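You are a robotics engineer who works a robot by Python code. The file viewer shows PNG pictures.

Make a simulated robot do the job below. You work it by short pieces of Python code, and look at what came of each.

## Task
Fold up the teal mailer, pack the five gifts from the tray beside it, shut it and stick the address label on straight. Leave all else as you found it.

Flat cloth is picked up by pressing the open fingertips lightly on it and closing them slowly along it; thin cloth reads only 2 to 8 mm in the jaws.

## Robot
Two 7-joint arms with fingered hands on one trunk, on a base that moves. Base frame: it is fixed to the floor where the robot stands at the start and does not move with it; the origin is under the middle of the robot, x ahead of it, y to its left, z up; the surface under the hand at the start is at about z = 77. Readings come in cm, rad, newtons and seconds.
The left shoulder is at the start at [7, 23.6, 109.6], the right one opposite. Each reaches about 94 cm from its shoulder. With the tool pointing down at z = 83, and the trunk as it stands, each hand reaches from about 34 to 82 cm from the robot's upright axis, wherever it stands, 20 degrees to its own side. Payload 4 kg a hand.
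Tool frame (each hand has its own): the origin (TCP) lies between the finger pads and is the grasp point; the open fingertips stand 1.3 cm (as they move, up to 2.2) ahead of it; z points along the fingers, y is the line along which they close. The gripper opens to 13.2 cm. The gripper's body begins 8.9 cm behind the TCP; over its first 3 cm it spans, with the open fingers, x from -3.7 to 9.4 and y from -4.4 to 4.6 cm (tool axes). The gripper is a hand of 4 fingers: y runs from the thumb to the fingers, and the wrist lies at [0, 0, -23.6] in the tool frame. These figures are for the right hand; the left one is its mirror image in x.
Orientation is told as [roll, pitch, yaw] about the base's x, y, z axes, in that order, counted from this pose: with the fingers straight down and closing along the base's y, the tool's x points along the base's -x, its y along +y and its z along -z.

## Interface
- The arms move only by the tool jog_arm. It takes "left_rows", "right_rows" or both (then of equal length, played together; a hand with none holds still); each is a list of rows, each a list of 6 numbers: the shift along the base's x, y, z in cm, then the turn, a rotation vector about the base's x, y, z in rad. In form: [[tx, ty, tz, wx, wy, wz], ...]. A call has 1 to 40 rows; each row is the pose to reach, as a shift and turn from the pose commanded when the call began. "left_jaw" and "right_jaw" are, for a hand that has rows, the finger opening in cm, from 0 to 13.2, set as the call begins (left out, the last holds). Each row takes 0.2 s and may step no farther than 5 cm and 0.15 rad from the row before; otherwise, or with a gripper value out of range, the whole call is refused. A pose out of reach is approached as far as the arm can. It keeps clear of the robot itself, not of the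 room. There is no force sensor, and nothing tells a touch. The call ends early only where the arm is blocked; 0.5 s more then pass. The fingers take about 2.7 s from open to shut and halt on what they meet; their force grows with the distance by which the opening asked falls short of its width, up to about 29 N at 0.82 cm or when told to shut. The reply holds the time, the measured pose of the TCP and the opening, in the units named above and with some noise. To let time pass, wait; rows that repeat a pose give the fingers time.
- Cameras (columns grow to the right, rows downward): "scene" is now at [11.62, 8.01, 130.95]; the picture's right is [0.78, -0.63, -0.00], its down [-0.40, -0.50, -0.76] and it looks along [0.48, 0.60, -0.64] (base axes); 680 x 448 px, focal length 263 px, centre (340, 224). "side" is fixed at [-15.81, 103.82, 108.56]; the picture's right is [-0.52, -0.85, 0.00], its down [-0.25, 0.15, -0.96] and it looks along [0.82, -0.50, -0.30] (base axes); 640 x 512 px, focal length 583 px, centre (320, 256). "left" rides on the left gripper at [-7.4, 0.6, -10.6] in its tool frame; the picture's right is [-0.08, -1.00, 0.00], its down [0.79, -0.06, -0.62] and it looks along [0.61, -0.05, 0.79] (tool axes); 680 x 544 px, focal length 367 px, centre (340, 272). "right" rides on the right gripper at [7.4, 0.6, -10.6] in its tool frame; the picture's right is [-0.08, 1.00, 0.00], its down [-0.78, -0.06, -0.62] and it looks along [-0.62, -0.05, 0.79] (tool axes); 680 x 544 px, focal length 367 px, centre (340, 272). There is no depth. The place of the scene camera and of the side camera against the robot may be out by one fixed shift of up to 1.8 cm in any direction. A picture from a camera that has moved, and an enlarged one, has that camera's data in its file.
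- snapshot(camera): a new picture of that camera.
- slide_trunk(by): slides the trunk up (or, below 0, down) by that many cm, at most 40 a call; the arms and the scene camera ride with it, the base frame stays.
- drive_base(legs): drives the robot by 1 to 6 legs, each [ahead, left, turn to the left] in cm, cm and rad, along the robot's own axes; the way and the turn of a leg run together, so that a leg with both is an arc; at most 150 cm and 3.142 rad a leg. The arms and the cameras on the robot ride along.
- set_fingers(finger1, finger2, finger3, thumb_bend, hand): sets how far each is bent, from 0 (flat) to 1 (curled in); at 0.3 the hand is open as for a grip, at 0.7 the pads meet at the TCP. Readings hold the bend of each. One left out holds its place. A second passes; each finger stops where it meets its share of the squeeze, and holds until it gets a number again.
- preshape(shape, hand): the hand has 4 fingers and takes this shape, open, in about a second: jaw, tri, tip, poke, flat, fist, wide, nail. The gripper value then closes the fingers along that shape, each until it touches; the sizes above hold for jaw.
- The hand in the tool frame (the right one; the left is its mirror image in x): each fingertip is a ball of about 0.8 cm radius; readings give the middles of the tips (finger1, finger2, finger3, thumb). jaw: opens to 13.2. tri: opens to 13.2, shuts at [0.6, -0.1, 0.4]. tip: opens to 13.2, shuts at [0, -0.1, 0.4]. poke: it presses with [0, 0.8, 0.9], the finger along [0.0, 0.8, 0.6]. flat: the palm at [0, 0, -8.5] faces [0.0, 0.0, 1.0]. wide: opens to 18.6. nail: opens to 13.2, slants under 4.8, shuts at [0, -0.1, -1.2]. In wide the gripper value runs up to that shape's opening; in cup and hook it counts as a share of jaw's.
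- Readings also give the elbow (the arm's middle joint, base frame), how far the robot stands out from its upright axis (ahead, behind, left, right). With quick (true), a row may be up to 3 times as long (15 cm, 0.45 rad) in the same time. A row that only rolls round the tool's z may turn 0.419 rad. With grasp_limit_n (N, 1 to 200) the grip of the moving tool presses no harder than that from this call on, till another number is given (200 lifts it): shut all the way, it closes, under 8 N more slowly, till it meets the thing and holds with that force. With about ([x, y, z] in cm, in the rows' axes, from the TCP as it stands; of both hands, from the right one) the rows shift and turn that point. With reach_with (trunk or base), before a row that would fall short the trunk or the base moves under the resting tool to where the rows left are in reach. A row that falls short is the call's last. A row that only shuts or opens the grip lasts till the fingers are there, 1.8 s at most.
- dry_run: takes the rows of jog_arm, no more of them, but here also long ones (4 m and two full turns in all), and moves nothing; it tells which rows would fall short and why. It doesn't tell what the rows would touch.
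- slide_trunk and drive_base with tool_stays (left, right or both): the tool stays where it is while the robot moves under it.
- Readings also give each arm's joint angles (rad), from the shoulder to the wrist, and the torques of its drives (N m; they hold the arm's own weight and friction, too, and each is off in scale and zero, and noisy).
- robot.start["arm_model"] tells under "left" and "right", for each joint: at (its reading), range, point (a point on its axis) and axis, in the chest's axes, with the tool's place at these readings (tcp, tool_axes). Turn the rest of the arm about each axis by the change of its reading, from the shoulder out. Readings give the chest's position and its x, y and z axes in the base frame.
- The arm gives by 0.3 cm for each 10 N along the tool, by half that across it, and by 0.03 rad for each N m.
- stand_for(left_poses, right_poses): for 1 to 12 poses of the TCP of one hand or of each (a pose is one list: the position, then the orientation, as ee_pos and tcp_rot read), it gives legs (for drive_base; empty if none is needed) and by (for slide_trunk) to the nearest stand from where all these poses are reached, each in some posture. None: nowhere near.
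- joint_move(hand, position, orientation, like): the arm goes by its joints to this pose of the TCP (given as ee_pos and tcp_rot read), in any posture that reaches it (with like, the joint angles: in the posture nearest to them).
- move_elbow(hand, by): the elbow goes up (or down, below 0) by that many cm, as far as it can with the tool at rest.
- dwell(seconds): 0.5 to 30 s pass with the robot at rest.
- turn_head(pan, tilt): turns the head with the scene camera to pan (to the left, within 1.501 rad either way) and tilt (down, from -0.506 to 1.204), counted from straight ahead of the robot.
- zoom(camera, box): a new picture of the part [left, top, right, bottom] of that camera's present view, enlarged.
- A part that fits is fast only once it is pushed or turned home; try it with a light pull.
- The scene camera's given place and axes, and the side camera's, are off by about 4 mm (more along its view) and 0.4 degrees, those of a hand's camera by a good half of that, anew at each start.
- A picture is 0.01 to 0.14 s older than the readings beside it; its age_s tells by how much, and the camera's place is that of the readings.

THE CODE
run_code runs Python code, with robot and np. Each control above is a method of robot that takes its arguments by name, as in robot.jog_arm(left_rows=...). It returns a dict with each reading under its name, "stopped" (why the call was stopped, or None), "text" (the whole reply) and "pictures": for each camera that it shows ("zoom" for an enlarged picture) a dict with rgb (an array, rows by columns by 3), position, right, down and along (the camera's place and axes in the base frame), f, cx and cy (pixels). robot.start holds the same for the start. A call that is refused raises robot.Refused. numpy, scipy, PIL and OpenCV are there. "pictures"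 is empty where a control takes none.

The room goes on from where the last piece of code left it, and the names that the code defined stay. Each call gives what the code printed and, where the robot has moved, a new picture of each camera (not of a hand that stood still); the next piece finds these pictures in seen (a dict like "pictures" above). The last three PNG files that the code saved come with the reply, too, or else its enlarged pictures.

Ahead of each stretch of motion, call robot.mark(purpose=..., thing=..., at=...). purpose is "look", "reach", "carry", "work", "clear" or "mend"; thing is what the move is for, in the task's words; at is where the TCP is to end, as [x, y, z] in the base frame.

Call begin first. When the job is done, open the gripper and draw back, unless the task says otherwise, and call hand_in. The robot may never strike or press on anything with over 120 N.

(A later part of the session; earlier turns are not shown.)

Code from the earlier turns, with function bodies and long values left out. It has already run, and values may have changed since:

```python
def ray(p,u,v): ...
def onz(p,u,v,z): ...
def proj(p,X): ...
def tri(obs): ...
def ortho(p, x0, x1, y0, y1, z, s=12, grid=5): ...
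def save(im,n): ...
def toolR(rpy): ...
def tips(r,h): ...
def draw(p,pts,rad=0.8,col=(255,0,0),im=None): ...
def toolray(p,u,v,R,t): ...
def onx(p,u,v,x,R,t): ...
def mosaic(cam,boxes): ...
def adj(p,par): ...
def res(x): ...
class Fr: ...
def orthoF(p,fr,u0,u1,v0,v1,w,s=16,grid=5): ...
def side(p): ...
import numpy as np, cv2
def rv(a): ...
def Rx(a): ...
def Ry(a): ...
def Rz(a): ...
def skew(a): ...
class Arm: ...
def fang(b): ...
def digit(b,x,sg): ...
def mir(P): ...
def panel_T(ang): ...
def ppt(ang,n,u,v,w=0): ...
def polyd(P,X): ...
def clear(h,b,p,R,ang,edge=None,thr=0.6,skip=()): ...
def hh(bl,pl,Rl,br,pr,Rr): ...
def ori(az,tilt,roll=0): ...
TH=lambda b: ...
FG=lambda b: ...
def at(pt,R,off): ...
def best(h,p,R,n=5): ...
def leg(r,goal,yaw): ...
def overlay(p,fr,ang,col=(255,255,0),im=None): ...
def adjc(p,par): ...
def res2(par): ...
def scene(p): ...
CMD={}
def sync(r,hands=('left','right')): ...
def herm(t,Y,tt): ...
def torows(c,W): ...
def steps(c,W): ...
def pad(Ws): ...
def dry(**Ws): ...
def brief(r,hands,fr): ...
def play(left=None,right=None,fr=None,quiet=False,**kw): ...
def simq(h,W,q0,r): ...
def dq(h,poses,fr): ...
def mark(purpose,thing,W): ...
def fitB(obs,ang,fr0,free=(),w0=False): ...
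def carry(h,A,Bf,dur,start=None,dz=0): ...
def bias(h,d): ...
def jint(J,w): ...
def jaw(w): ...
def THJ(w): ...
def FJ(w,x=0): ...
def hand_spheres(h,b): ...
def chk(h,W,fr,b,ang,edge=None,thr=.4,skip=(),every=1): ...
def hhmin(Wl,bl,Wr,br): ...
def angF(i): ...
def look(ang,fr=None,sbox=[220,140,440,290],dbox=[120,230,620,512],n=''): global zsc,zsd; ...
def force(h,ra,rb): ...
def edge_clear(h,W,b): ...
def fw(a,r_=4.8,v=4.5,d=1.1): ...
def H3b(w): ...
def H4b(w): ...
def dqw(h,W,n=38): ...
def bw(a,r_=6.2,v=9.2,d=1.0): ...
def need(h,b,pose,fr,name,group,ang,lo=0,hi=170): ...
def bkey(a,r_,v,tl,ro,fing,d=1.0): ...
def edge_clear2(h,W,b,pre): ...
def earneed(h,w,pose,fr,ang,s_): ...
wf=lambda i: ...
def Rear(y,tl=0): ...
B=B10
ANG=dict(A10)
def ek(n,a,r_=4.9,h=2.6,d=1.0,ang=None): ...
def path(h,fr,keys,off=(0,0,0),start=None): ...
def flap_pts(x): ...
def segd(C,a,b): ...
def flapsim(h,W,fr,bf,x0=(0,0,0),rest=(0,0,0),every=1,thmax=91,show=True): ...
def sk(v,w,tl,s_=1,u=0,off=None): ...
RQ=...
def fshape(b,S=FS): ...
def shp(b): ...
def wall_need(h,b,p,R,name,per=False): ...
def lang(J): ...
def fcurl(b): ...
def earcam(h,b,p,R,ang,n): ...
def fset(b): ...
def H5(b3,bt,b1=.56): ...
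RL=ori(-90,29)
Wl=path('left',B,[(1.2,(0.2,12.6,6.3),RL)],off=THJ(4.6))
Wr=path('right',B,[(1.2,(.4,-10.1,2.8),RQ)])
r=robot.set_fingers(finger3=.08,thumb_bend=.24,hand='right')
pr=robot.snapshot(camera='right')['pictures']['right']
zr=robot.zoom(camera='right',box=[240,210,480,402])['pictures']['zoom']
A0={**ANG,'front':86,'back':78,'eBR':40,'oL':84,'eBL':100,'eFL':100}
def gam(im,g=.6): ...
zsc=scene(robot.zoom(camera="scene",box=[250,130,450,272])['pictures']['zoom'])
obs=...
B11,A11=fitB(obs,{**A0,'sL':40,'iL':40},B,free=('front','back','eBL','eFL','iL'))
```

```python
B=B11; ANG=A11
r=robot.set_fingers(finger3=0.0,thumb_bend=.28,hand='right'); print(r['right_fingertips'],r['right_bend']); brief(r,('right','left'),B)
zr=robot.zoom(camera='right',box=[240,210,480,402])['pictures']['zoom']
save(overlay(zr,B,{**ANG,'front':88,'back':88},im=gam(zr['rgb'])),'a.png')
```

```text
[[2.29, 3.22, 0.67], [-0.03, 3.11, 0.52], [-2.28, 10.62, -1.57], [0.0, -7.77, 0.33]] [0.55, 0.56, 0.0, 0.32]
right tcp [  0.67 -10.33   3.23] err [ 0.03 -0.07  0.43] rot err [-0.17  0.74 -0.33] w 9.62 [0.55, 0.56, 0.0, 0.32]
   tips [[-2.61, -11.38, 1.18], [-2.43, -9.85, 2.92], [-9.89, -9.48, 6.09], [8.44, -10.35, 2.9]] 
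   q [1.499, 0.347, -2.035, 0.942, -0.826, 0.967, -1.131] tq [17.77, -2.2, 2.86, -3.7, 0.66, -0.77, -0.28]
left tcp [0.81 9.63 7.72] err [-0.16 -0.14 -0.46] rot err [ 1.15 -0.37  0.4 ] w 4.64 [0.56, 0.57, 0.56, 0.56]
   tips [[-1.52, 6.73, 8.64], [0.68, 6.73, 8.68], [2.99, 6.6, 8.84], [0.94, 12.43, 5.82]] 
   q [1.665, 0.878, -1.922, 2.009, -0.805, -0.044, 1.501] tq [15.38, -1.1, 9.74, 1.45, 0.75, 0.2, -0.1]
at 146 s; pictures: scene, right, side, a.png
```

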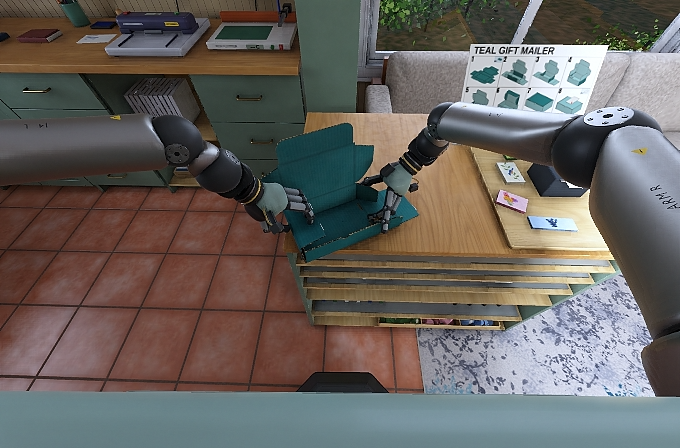

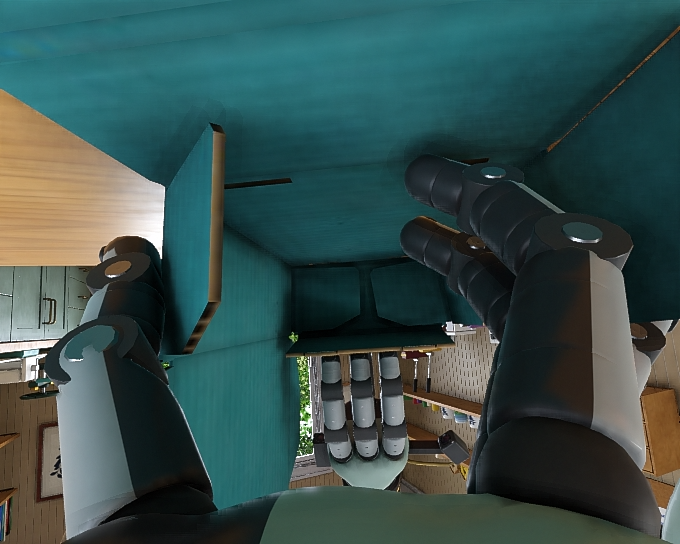

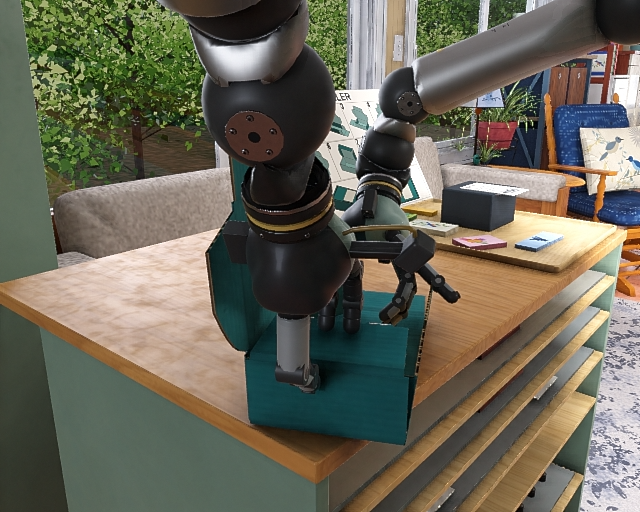

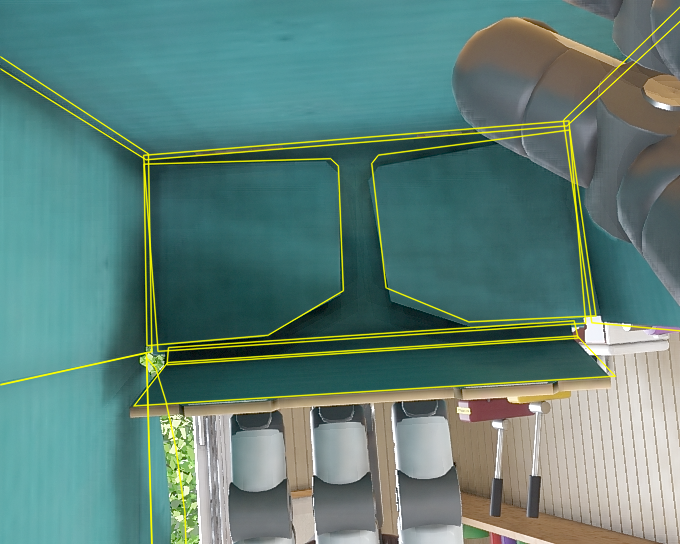

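```python
sync(r,('left',)); CMD['left']=(CMD['left'][0]+[0,0,-.08],CMD['left'][1])
o=THJ(3.4); print(B.l(CMD['left'][0]+CMD['left'][1]@o))
K=[(.8,(0.3,12.0,6.1),ori(-90,19)),(.8,(0,12.0,5.8),ori(-90,7)),(1.0,(-.2,11.97,4.4),ori(-90,0))]
Wl=path('left',B,K,off=o)
for p,R in Wl: print(B.l(p+R@o).round(2),B.l(p+R@FJ(3.4)).round(2))
flapsim('left',Wl,B,3.4,x0=(85,42,45),rest=(46,22,22),every=2)
print(dqw('left',Wl), hhmin(Wl,3.4,[CMD['right']],H5(0,.28)))
mark('work','left inner wall of the teal mailer',Wl)
r=play(left=Wl,fr=B,left_jaw=3.4)
zr=robot.zoom(camera='right',box=[240,210,480,402])['pictures']['zoom']
save(gam(zr['rgb']),'a.png')
```

```text
[ 0.86 11.79  6.1 ]
[ 0.79 11.82  6.1 ] [0.7  7.25 8.26]
[ 0.63 11.89  6.1 ] [0.56 7.23 8.08]
[ 0.44 11.96  6.1 ] [0.41 7.21 7.84]
[ 0.3 12.   6.1] [0.3  7.17 7.61]
[ 0.21 12.01  6.07] [0.21 7.11 7.33]
[ 0.13 12.01  6.01] [0.13 7.04 6.98]
[ 0.06 12.01  5.91] [0.06 6.99 6.6 ]
[ 0.  12.   5.8] [-0.    6.96  6.27]
[-0.05 11.99  5.58] [-0.05  6.94  5.88]
[-0.11 11.99  5.22] [-0.11  6.93  5.36]
[-0.15 11.98  4.84] [-0.15  6.92  4.83]
[-0.19 11.97  4.53] [-0.19  6.91  4.42]
[-0.2  11.97  4.4 ] [-0.2   6.91  4.25]
0 [89. 45. 42.] [('o', 'thT', 6.0, -0.0), ('i', 'f1T', 3.2, -0.0)]
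2 [88. 49. 46.] [('o', 'thT', 6.0, 0.0), ('i', 'f1T', 3.3, -0.0)]
4 [88. 54. 50.] [('o', 'thT', 6.0, -0.0), ('i', 'f3T', 3.3, 0.0)]
6 [87. 59. 55.] [('o', 'thT', 5.8, -0.0), ('i', 'f2T', 3.4, 0.0)]
8 [87. 64. 60.] [('o', 'thT', 5.5, -0.0), ('i', 'f3T', 3.6, -0.0)]
10 [87. 69. 66.] [('o', 'thT', 4.7, -0.0), ('i', 'f3T', 4.0, -0.0)]
12 [87. 72. 69.] [('o', 'thT', 4.3, 0.0), ('i', 'f3T', 4.4, 0.0)]
('every row is in reach', 1) ((14.0, 'f2T', 'f1d'), 12)
clock 149.1
left tcp [-0.16  9.32  4.97] err [ 0.04 -0.03  0.22] rot err [ 0.06  0.11 -0.25] w 3.43 [0.6, 0.6, 0.6, 0.6]
   tips [[-2.54, 6.88, 4.44], [-0.2, 6.95, 4.47], [2.07, 6.91, 4.4], [-0.16, 11.76, 4.67]] 
   q [1.733, 0.424, -1.99, 1.752, -1.197, 0.08, 1.747] tq [17.48, -0.37, 8.39, 0.69, -0.09, 0.06, -0.16]
at 149 s; pictures: scene, left, side, a.png
```

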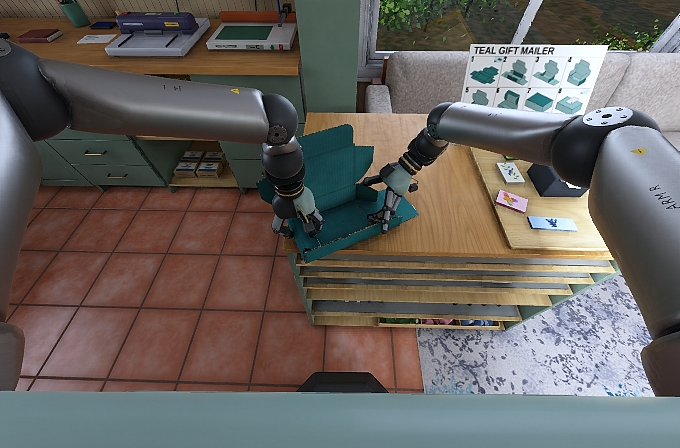

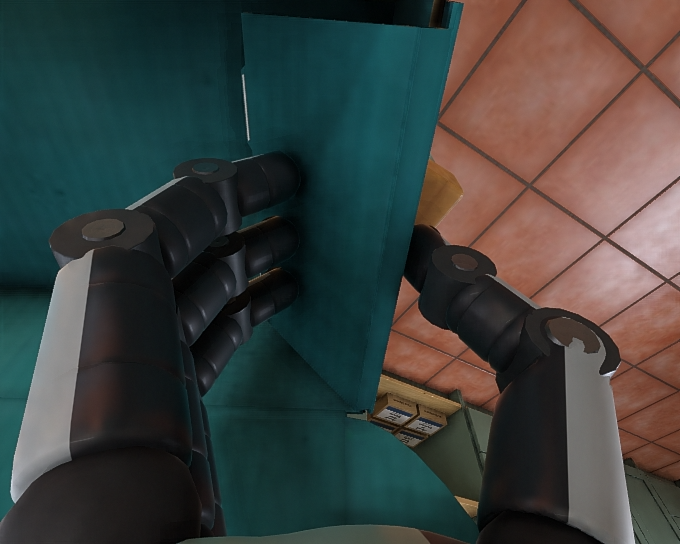

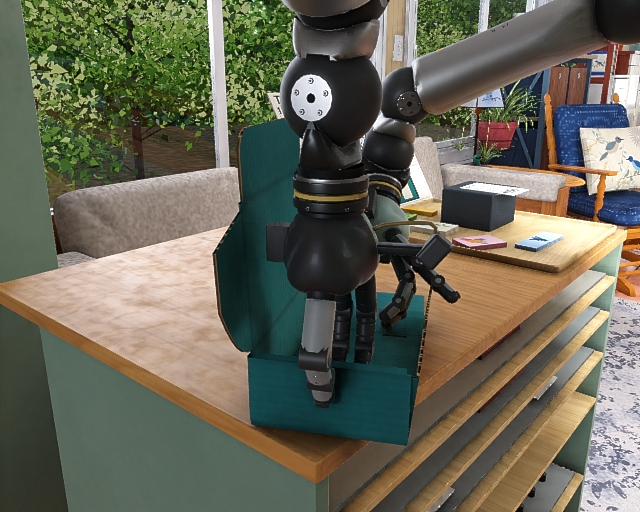

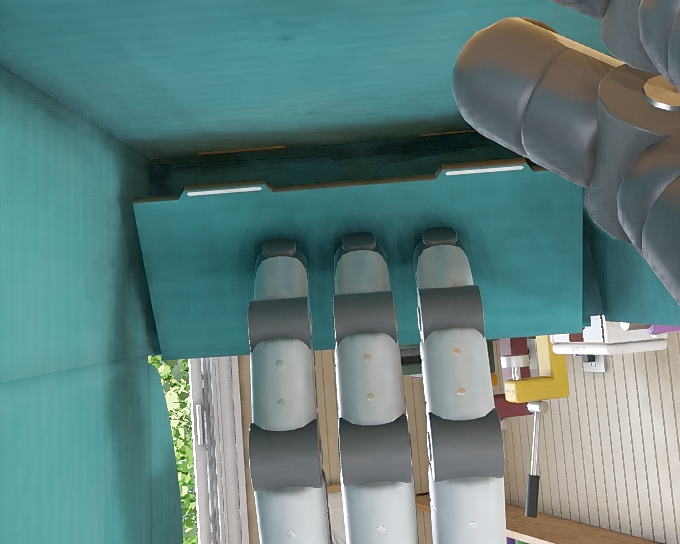

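```python
Wl=path('left',B,[(.8,(-.2,12.0,3.0),ori(-90,0))],off=o)
r=play(left=Wl,fr=B,quiet=True)
r=robot.set_fingers(finger1=.82,finger2=.82,finger3=.82,hand='left'); print(r['text'][:600]); brief(r,('left','right'),B)
zr=robot.zoom(camera='right',box=[240,210,480,402])['pictures']['zoom']
save(gam(zr['rgb']),'a.png')
```

```text
clock: 151.3
left_ee_pos: [22.75, 79.29, 80.37]
left_tcp_rot: [-0.003, -0.003, -2.361]
left_width: 3.06
left_shape: fingers
left_bend: [0.67, 0.67, 0.74, 0.6]
left_fingertips: [[-2.32, 1.23, 0.48], [-0.01, 1.23, 0.52], [2.29, 0.18, -0.24], [-0.02, -2.62, 0.38]]
left_joint angles: [1.703, 0.417, -2.0, 1.735, -1.18, 0.059, 1.737]
left_joint torques: [18.77, 0.3, 8.65, 0.31, -0.92, 0.13, 0.0]
left_elbow: [4.02, 98.11, 122.84]
right_ee_pos: [37.37, 66.17, 80.24]
right_tcp_rot: [0.019, -0.779, 2.313]
right_width: 9.39
right_shape: fingers
right_bend: [0.56, 0.56, 0.0, 0.32]
right_fingertips: [[2.38
left tcp [-0.34  9.35  3.37] err [-0.14 -0.03  0.02] rot err [ 0.17  0.17 -0.36] w 3.06 [0.67, 0.67, 0.74, 0.6]
   tips [[-2.67, 8.13, 2.89], [-0.36, 8.12, 2.85], [1.95, 9.15, 3.6], [-0.35, 11.97, 3.0]] 
   q [1.703, 0.417, -2.0, 1.735, -1.18, 0.059, 1.737] tq [18.77, 0.3, 8.65, 0.31, -0.92, 0.13, 0.0]
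right tcp [  0.69 -10.27   3.24] err [ 0.05 -0.    0.44] rot err [-0.34  0.78 -0.29] w 9.39 [0.56, 0.56, 0.0, 0.32]
   tips [[-2.34, -11.53, 1.27], [-2.41, -9.79, 2.93], [-9.87, -9.42, 6.1], [8.3, -10.26, 2.92]] 
   q [1.499, 0.346, -2.035, 0.942, -0.826, 0.967, -1.129] tq [17.1, -0.74, 2.4, -4.14, 0.46, -1.06, -0.34]
at 151 s; pictures: scene, left, side, a.png
```

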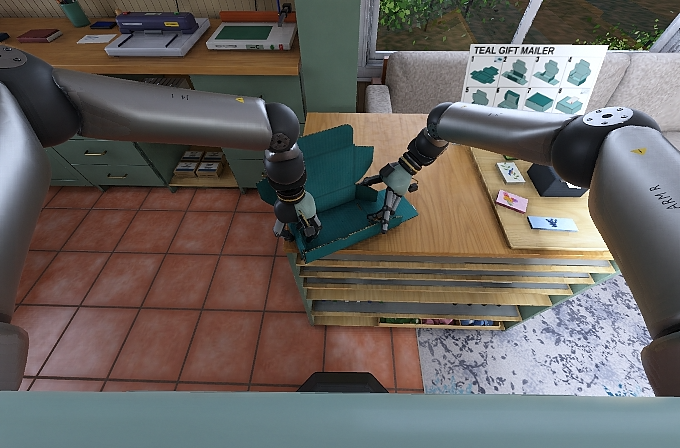

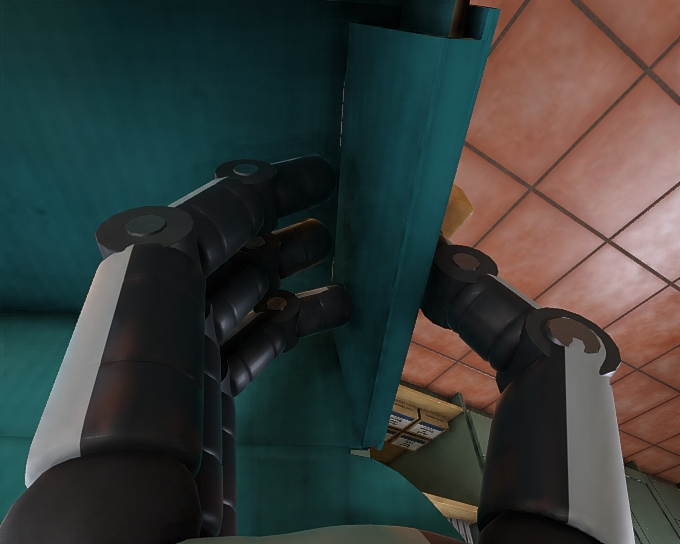

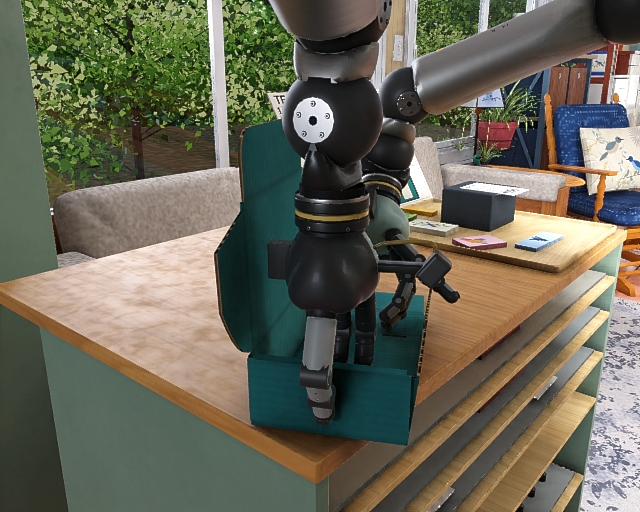

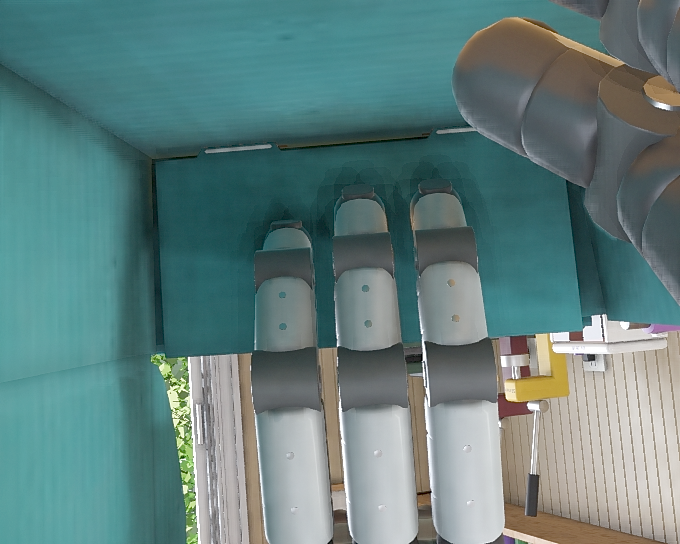

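```python
z1=robot.zoom(camera='right',box=[285,235,425,285])['pictures']['zoom']; print(z1['rgb'].shape)
z2=robot.zoom(camera='left',box=[400,0,520,96])['pictures']['zoom']
z3=robot.zoom(camera='right',box=[290,235,350,283])['pictures']['zoom']
save(gam(z1['rgb']),'a.png'); save(gam(z2['rgb']),'b.png'); save(gam(z3['rgb']),'c.png')
for v in (9.0,9.5,10.0,10.3): print(v,proj(z3,B.w(np.array([[5.05,v,.3],[2.2,v,.3]]))).round(0).tolist())
```

```text
(544, 680, 3)
9.0 [[188.0, 317.0], [548.0, 288.0]]
9.5 [[199.0, 326.0], [553.0, 298.0]]
10.0 [[210.0, 335.0], [559.0, 307.0]]
10.3 [[216.0, 340.0], [562.0, 313.0]]
at 151 s; pictures: a.png, b.png, c.png
```

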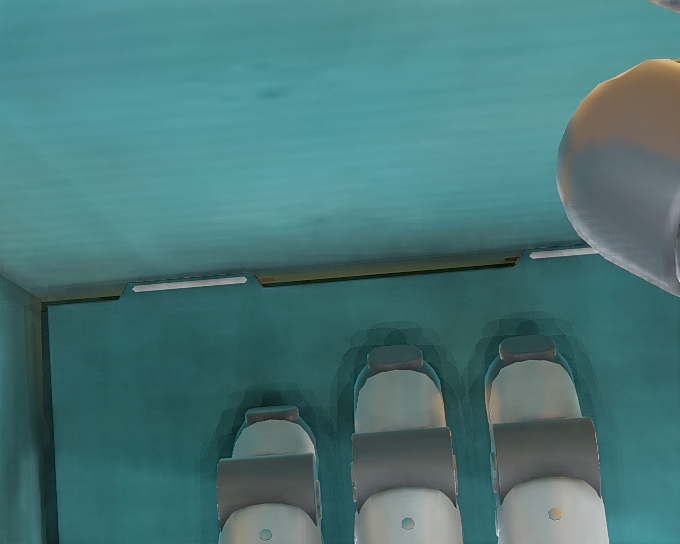

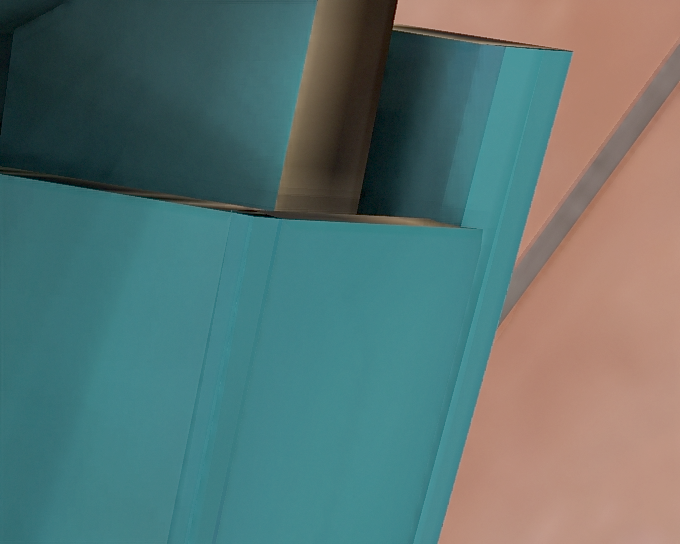

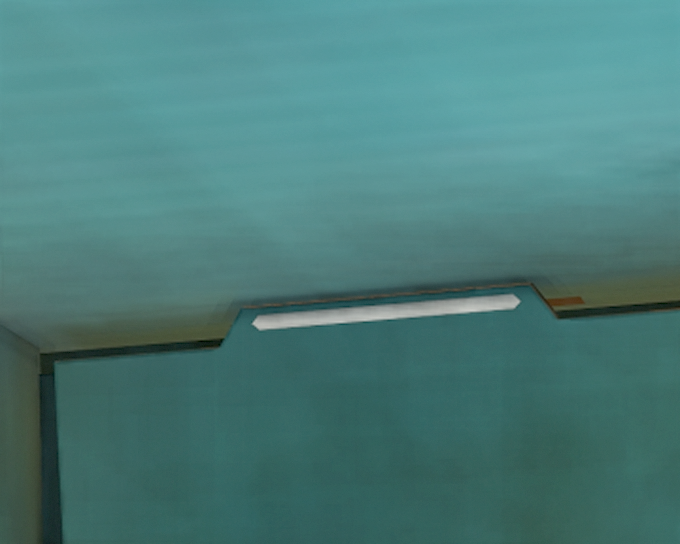

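```python
r=robot.set_fingers(finger1=.85,finger2=.85,finger3=.85,thumb_bend=.615,hand='left'); print(r['left_fingertips'],[l for l in r['text'].split('\n') if l.split(':')[0] not in r]); brief(r,('left',),B)
z1=robot.zoom(camera='right',box=[270,225,450,369])['pictures']['zoom']
z2=robot.zoom(camera='left',box=[400,0,520,96])['pictures']['zoom']
z3=robot.zoom(camera='right',box=[290,235,350,283])['pictures']['zoom']
save(gam(z1['rgb']),'a.png'); save(gam(z2['rgb']),'b.png'); save(gam(z3['rgb']),'c.png')
```

```text
[[-2.24, -0.44, -0.45], [-0.05, -0.46, -0.43], [2.24, -0.45, -0.69], [0.06, -2.6, 0.53]] []
left tcp [-0.36  9.28  3.47] err [-0.16 -0.09  0.12] rot err [ 0.23  0.06 -0.08] w 1.79 [0.77, 0.77, 0.78, 0.61]
   tips [[-2.6, 9.72, 3.92], [-0.41, 9.74, 3.9], [1.88, 9.73, 4.16], [-0.3, 11.89, 2.95]] 
   q [1.703, 0.414, -2.0, 1.731, -1.182, 0.059, 1.74] tq [19.13, 0.73, 8.29, 0.56, -1.55, 0.09, -0.15]
at 152 s; pictures: scene, left, side, a.png, b.png, c.png
```

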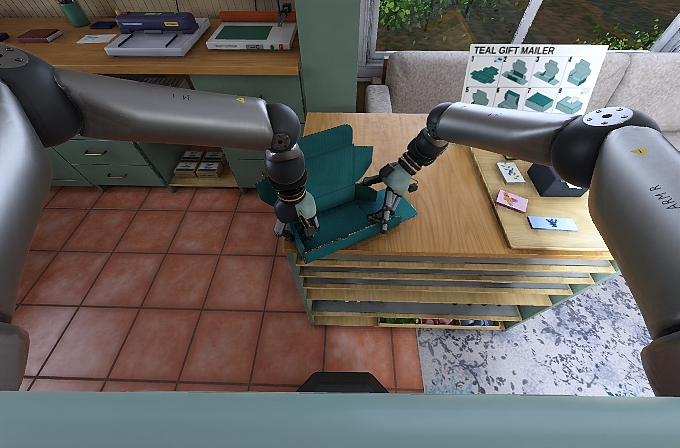

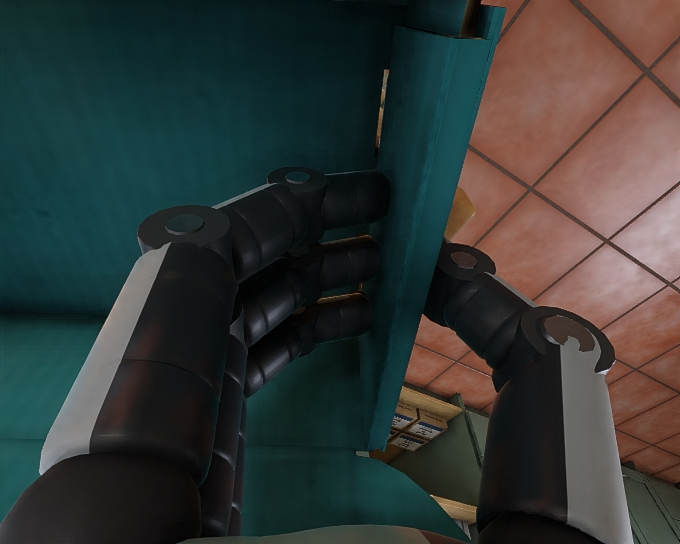

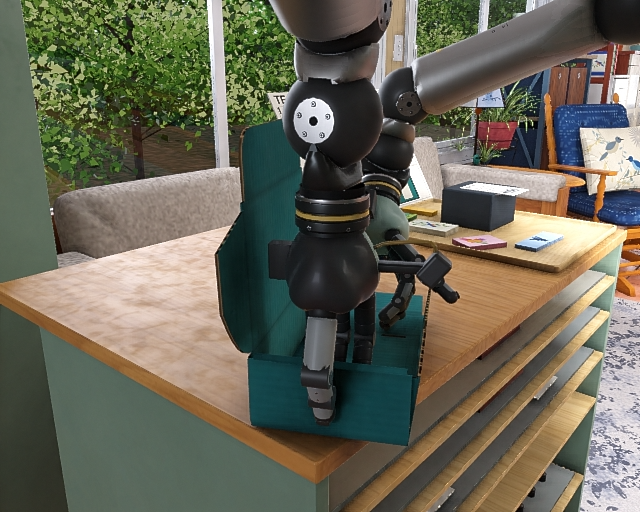

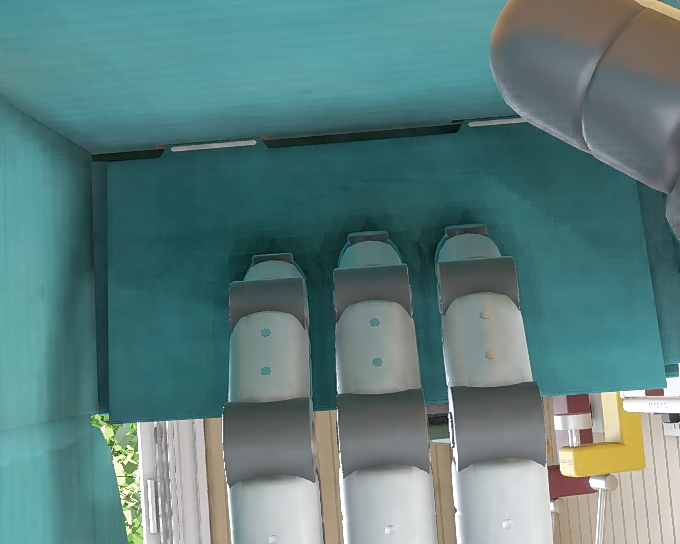

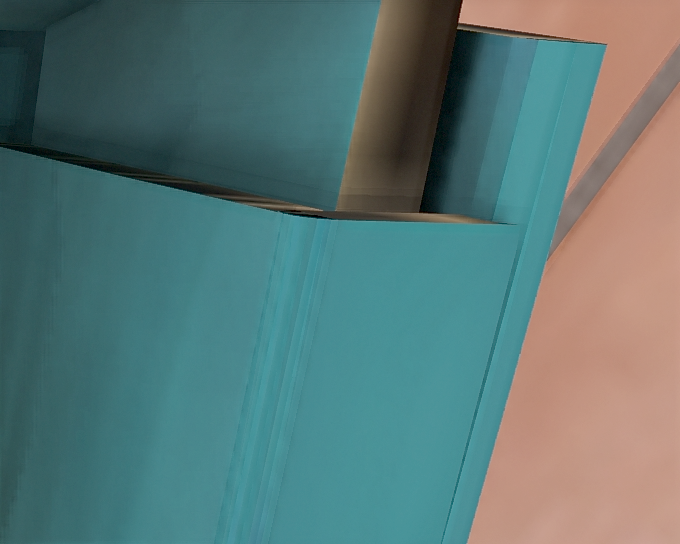

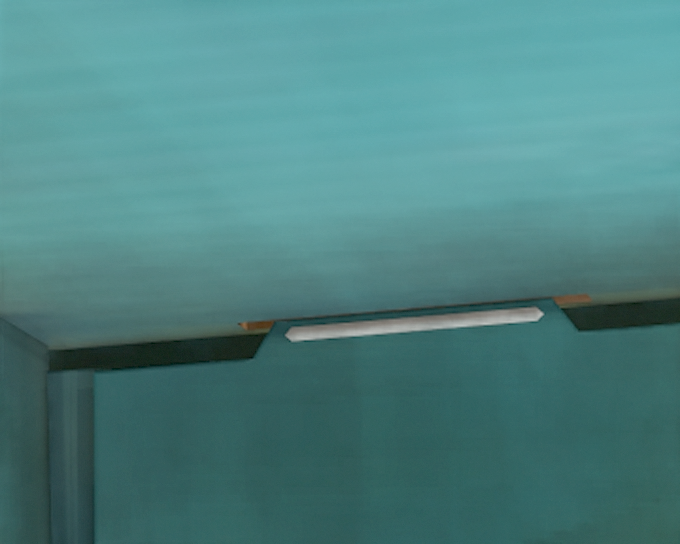

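```python
z2=robot.zoom(camera='left',box=[330,50,450,170])['pictures']['zoom']
pl=seen['left']
im=gam(z2['rgb']).copy()
for v in (9.9,10.4):
    P=proj(z2,B.w(np.array([[-5.05,v,.3],[-2.2,v,.3]]))); print(v,P.round(0).tolist()); cv2.polylines(im,[P.astype(np.int32)],False,(255,255,0),1)
save(im,'a.png')
A1={**ANG,'front':85,'back':88,'oL':90,'sL':70,'iL':110,'eBL':90,'eFL':90}
save(overlay(pl,B,A1,im=gam(pl['rgb'])),'b.png')
```

```text
9.9 [[259.0, 152.0], [215.0, 522.0]]
10.4 [[325.0, 157.0], [273.0, 526.0]]
at 152 s; pictures: a.png, b.png
```

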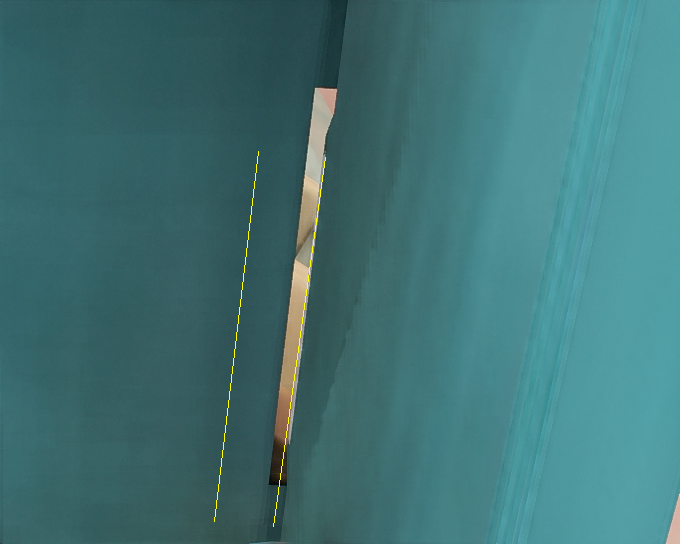

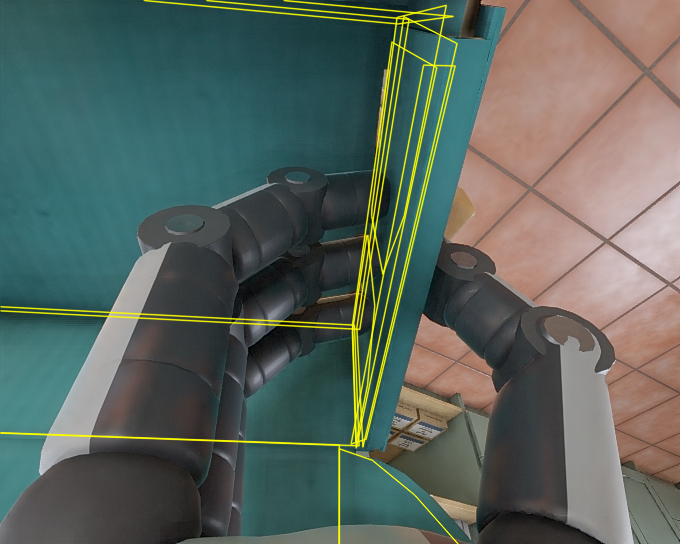

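```python
p0=B.l(CMD['left'][0]); Wl=path('left',B,[(.9,p0+[0,0,-.9],None)])
mark('work','tabs of the left wall of the teal mailer',Wl)
r=play(left=Wl,fr=B); print(r['left_fingertips'])
z1=robot.zoom(camera='right',box=[270,225,450,369])['pictures']['zoom']
z2=robot.zoom(camera='left',box=[330,0,540,168])['pictures']['zoom']
z3=robot.zoom(camera='right',box=[290,235,350,283])['pictures']['zoom']
save(gam(z1['rgb']),'a.png'); save(gam(z2['rgb']),'b.png'); save(gam(z3['rgb']),'c.png')
```

```text
clock 153.7
left tcp [-0.16  9.2   2.94] err [ 0.04 -0.18  0.49] rot err [ 0.29 -0.06 -0.08] w 1.9 [0.79, 0.79, 0.81, 0.59]
   tips [[-2.53, 9.93, 3.53], [-0.15, 9.96, 3.57], [2.17, 9.93, 3.92], [-0.16, 12.15, 2.53]] 
   q [1.693, 0.405, -2.002, 1.717, -1.18, 0.056, 1.737] tq [16.11, 1.29, 5.54, 0.67, -1.57, -0.12, -0.19]
[[-2.37, -0.73, -0.59], [0.01, -0.77, -0.63], [2.33, -0.74, -0.97], [0.0, -2.95, 0.42]]
at 154 s; pictures: scene, right, left, side, a.png, b.png, c.png
```

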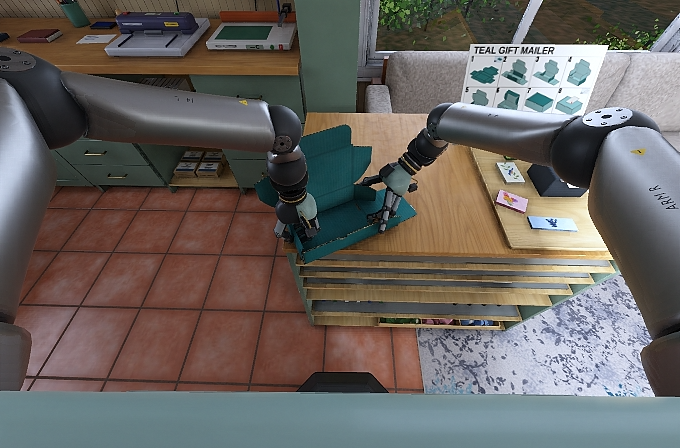

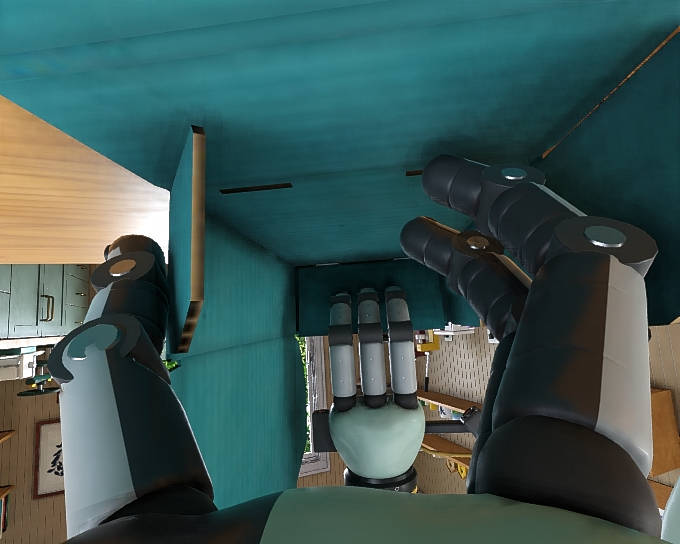

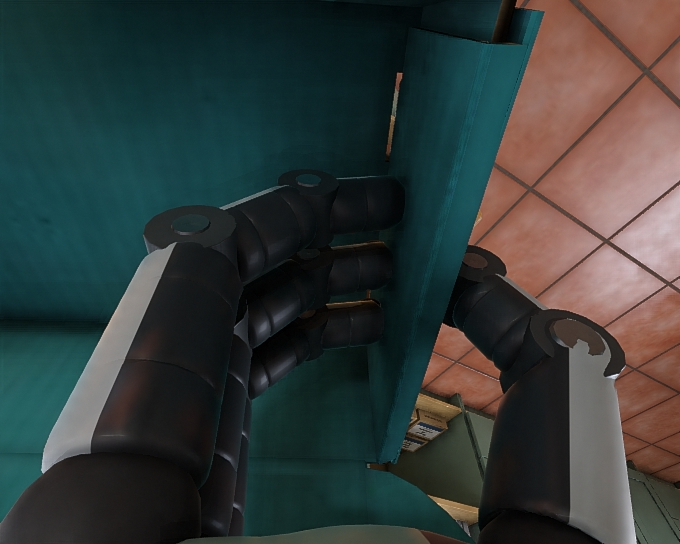

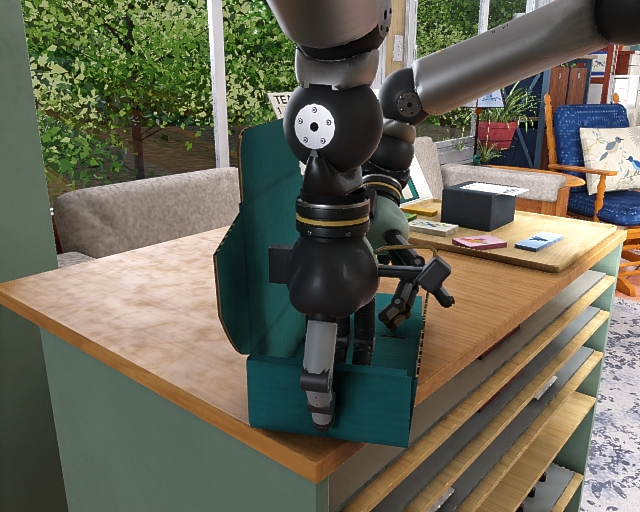

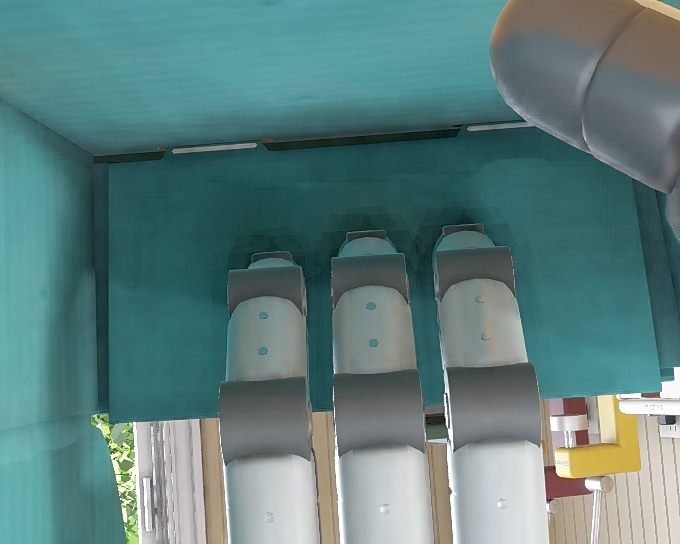

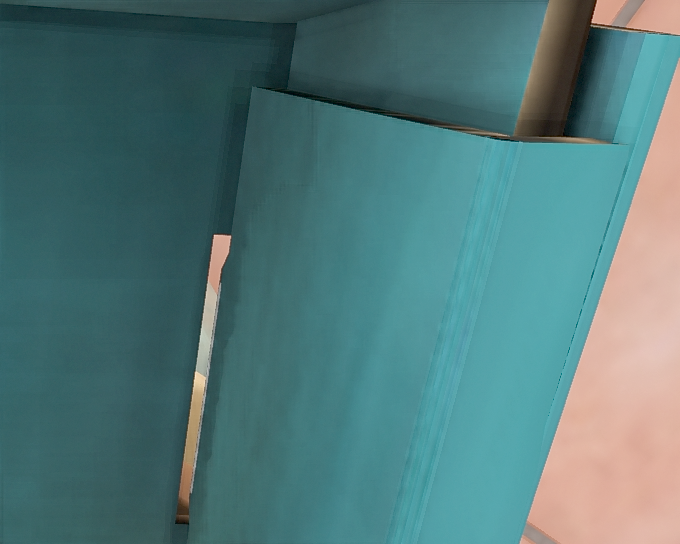

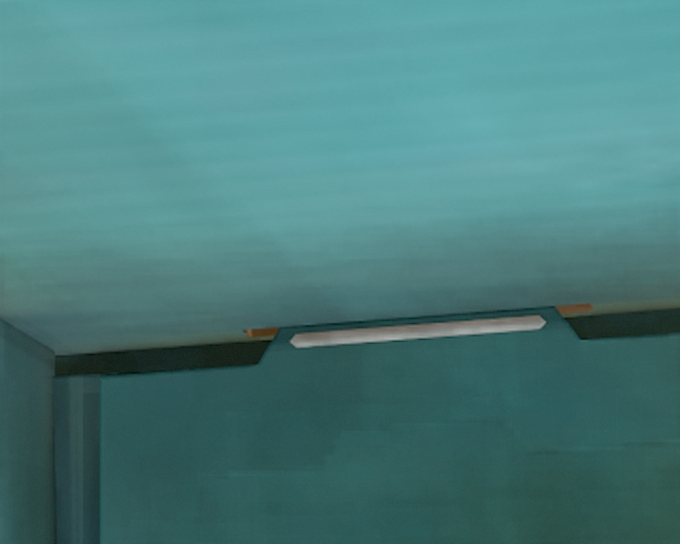

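```python
r=robot.set_fingers(finger1=.76,finger2=.76,finger3=.775,hand='left'); print(r['left_fingertips'],[l for l in r['text'].split('\n') if l.split(':')[0] not in r]); brief(r,('left',),B)
def tabs():
    global z1,z2,z3
    z1=robot.zoom(camera='right',box=[270,225,450,369])['pictures']['zoom']
    z2=robot.zoom(camera='left',box=[330,0,540,168])['pictures']['zoom']
    z3=robot.zoom(camera='right',box=[290,235,350,283])['pictures']['zoom']
    save(gam(z1['rgb']),'a.png'); save(gam(z2['rgb']),'b.png'); save(gam(z3['rgb']),'c.png')
tabs()
```

```text
[[-2.33, -0.38, -0.29], [-0.03, -0.54, -0.37], [2.3, -0.27, -0.13], [0.02, -3.0, 0.58]] []
left tcp [-0.16  9.25  2.53] err [ 0.04 -0.12  0.08] rot err [-0.17  0.11 -0.19] w 2.1 [0.77, 0.77, 0.76, 0.6]
   tips [[-2.49, 9.64, 2.82], [-0.19, 9.8, 2.9], [2.14, 9.52, 2.65], [-0.14, 12.25, 1.94]] 
   q [1.688, 0.414, -2.005, 1.724, -1.171, 0.045, 1.733] tq [19.0, 0.44, 8.81, 0.62, -1.12, 0.16, -0.08]
at 155 s; pictures: scene, side, a.png, b.png, c.png
```

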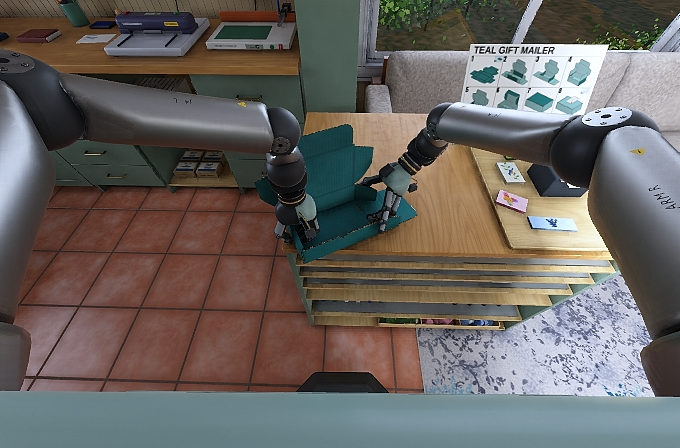

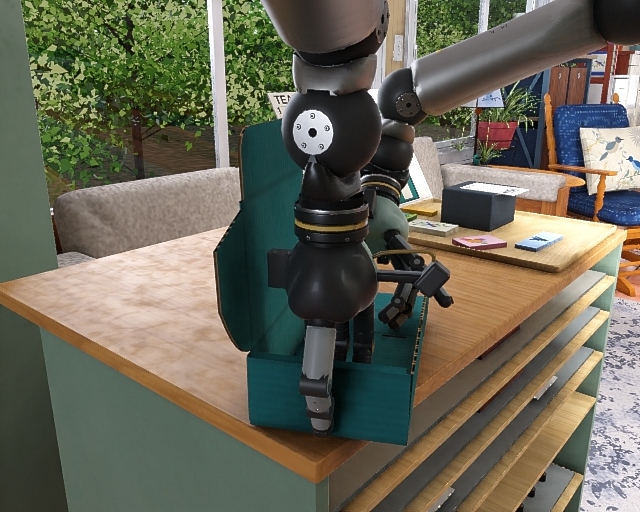

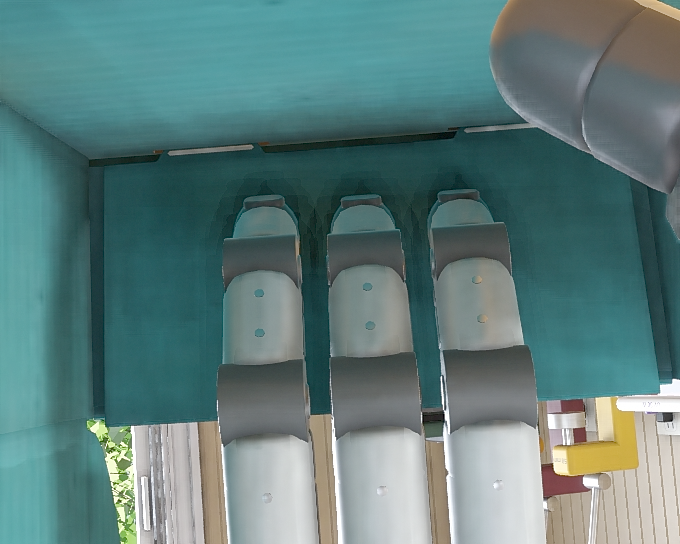

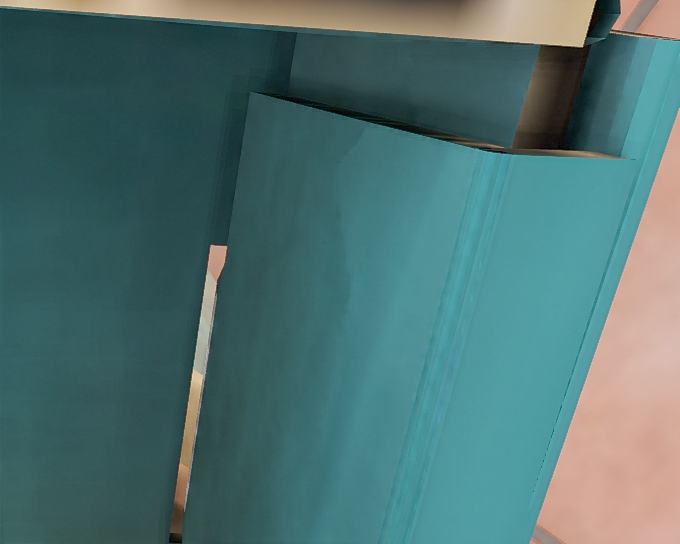

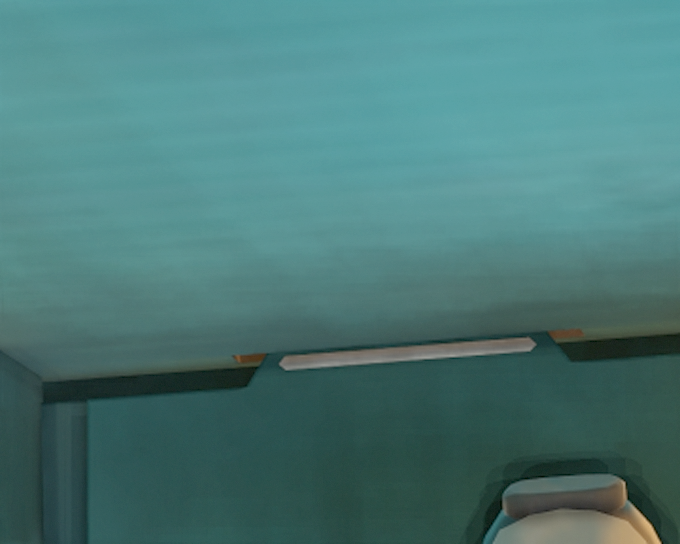

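```python
r=robot.set_fingers(finger1=.68,finger2=.68,finger3=.68,hand='left'); print(r['left_fingertips'],[l for l in r['text'].split('\n') if l.split(':')[0] not in r]); brief(r,('left',),B)
tabs()
```

```text
[[-2.28, 0.97, 0.51], [0.03, 0.88, 0.67], [2.32, 1.14, 0.49], [-0.06, -2.6, 0.55]] []
left tcp [-0.18  9.42  2.59] err [0.02 0.05 0.14] rot err [ 0.06  0.11 -0.19] w 2.68 [0.69, 0.7, 0.68, 0.64]
   tips [[-2.46, 8.46, 2.08], [-0.15, 8.54, 1.92], [2.14, 8.28, 2.09], [-0.23, 12.02, 2.04]] 
   q [1.688, 0.417, -2.005, 1.724, -1.173, 0.047, 1.731] tq [19.91, -1.06, 10.67, 0.67, 0.62, 0.27, -0.01]
at 157 s; pictures: scene, left, side, a.png, b.png, c.png
```

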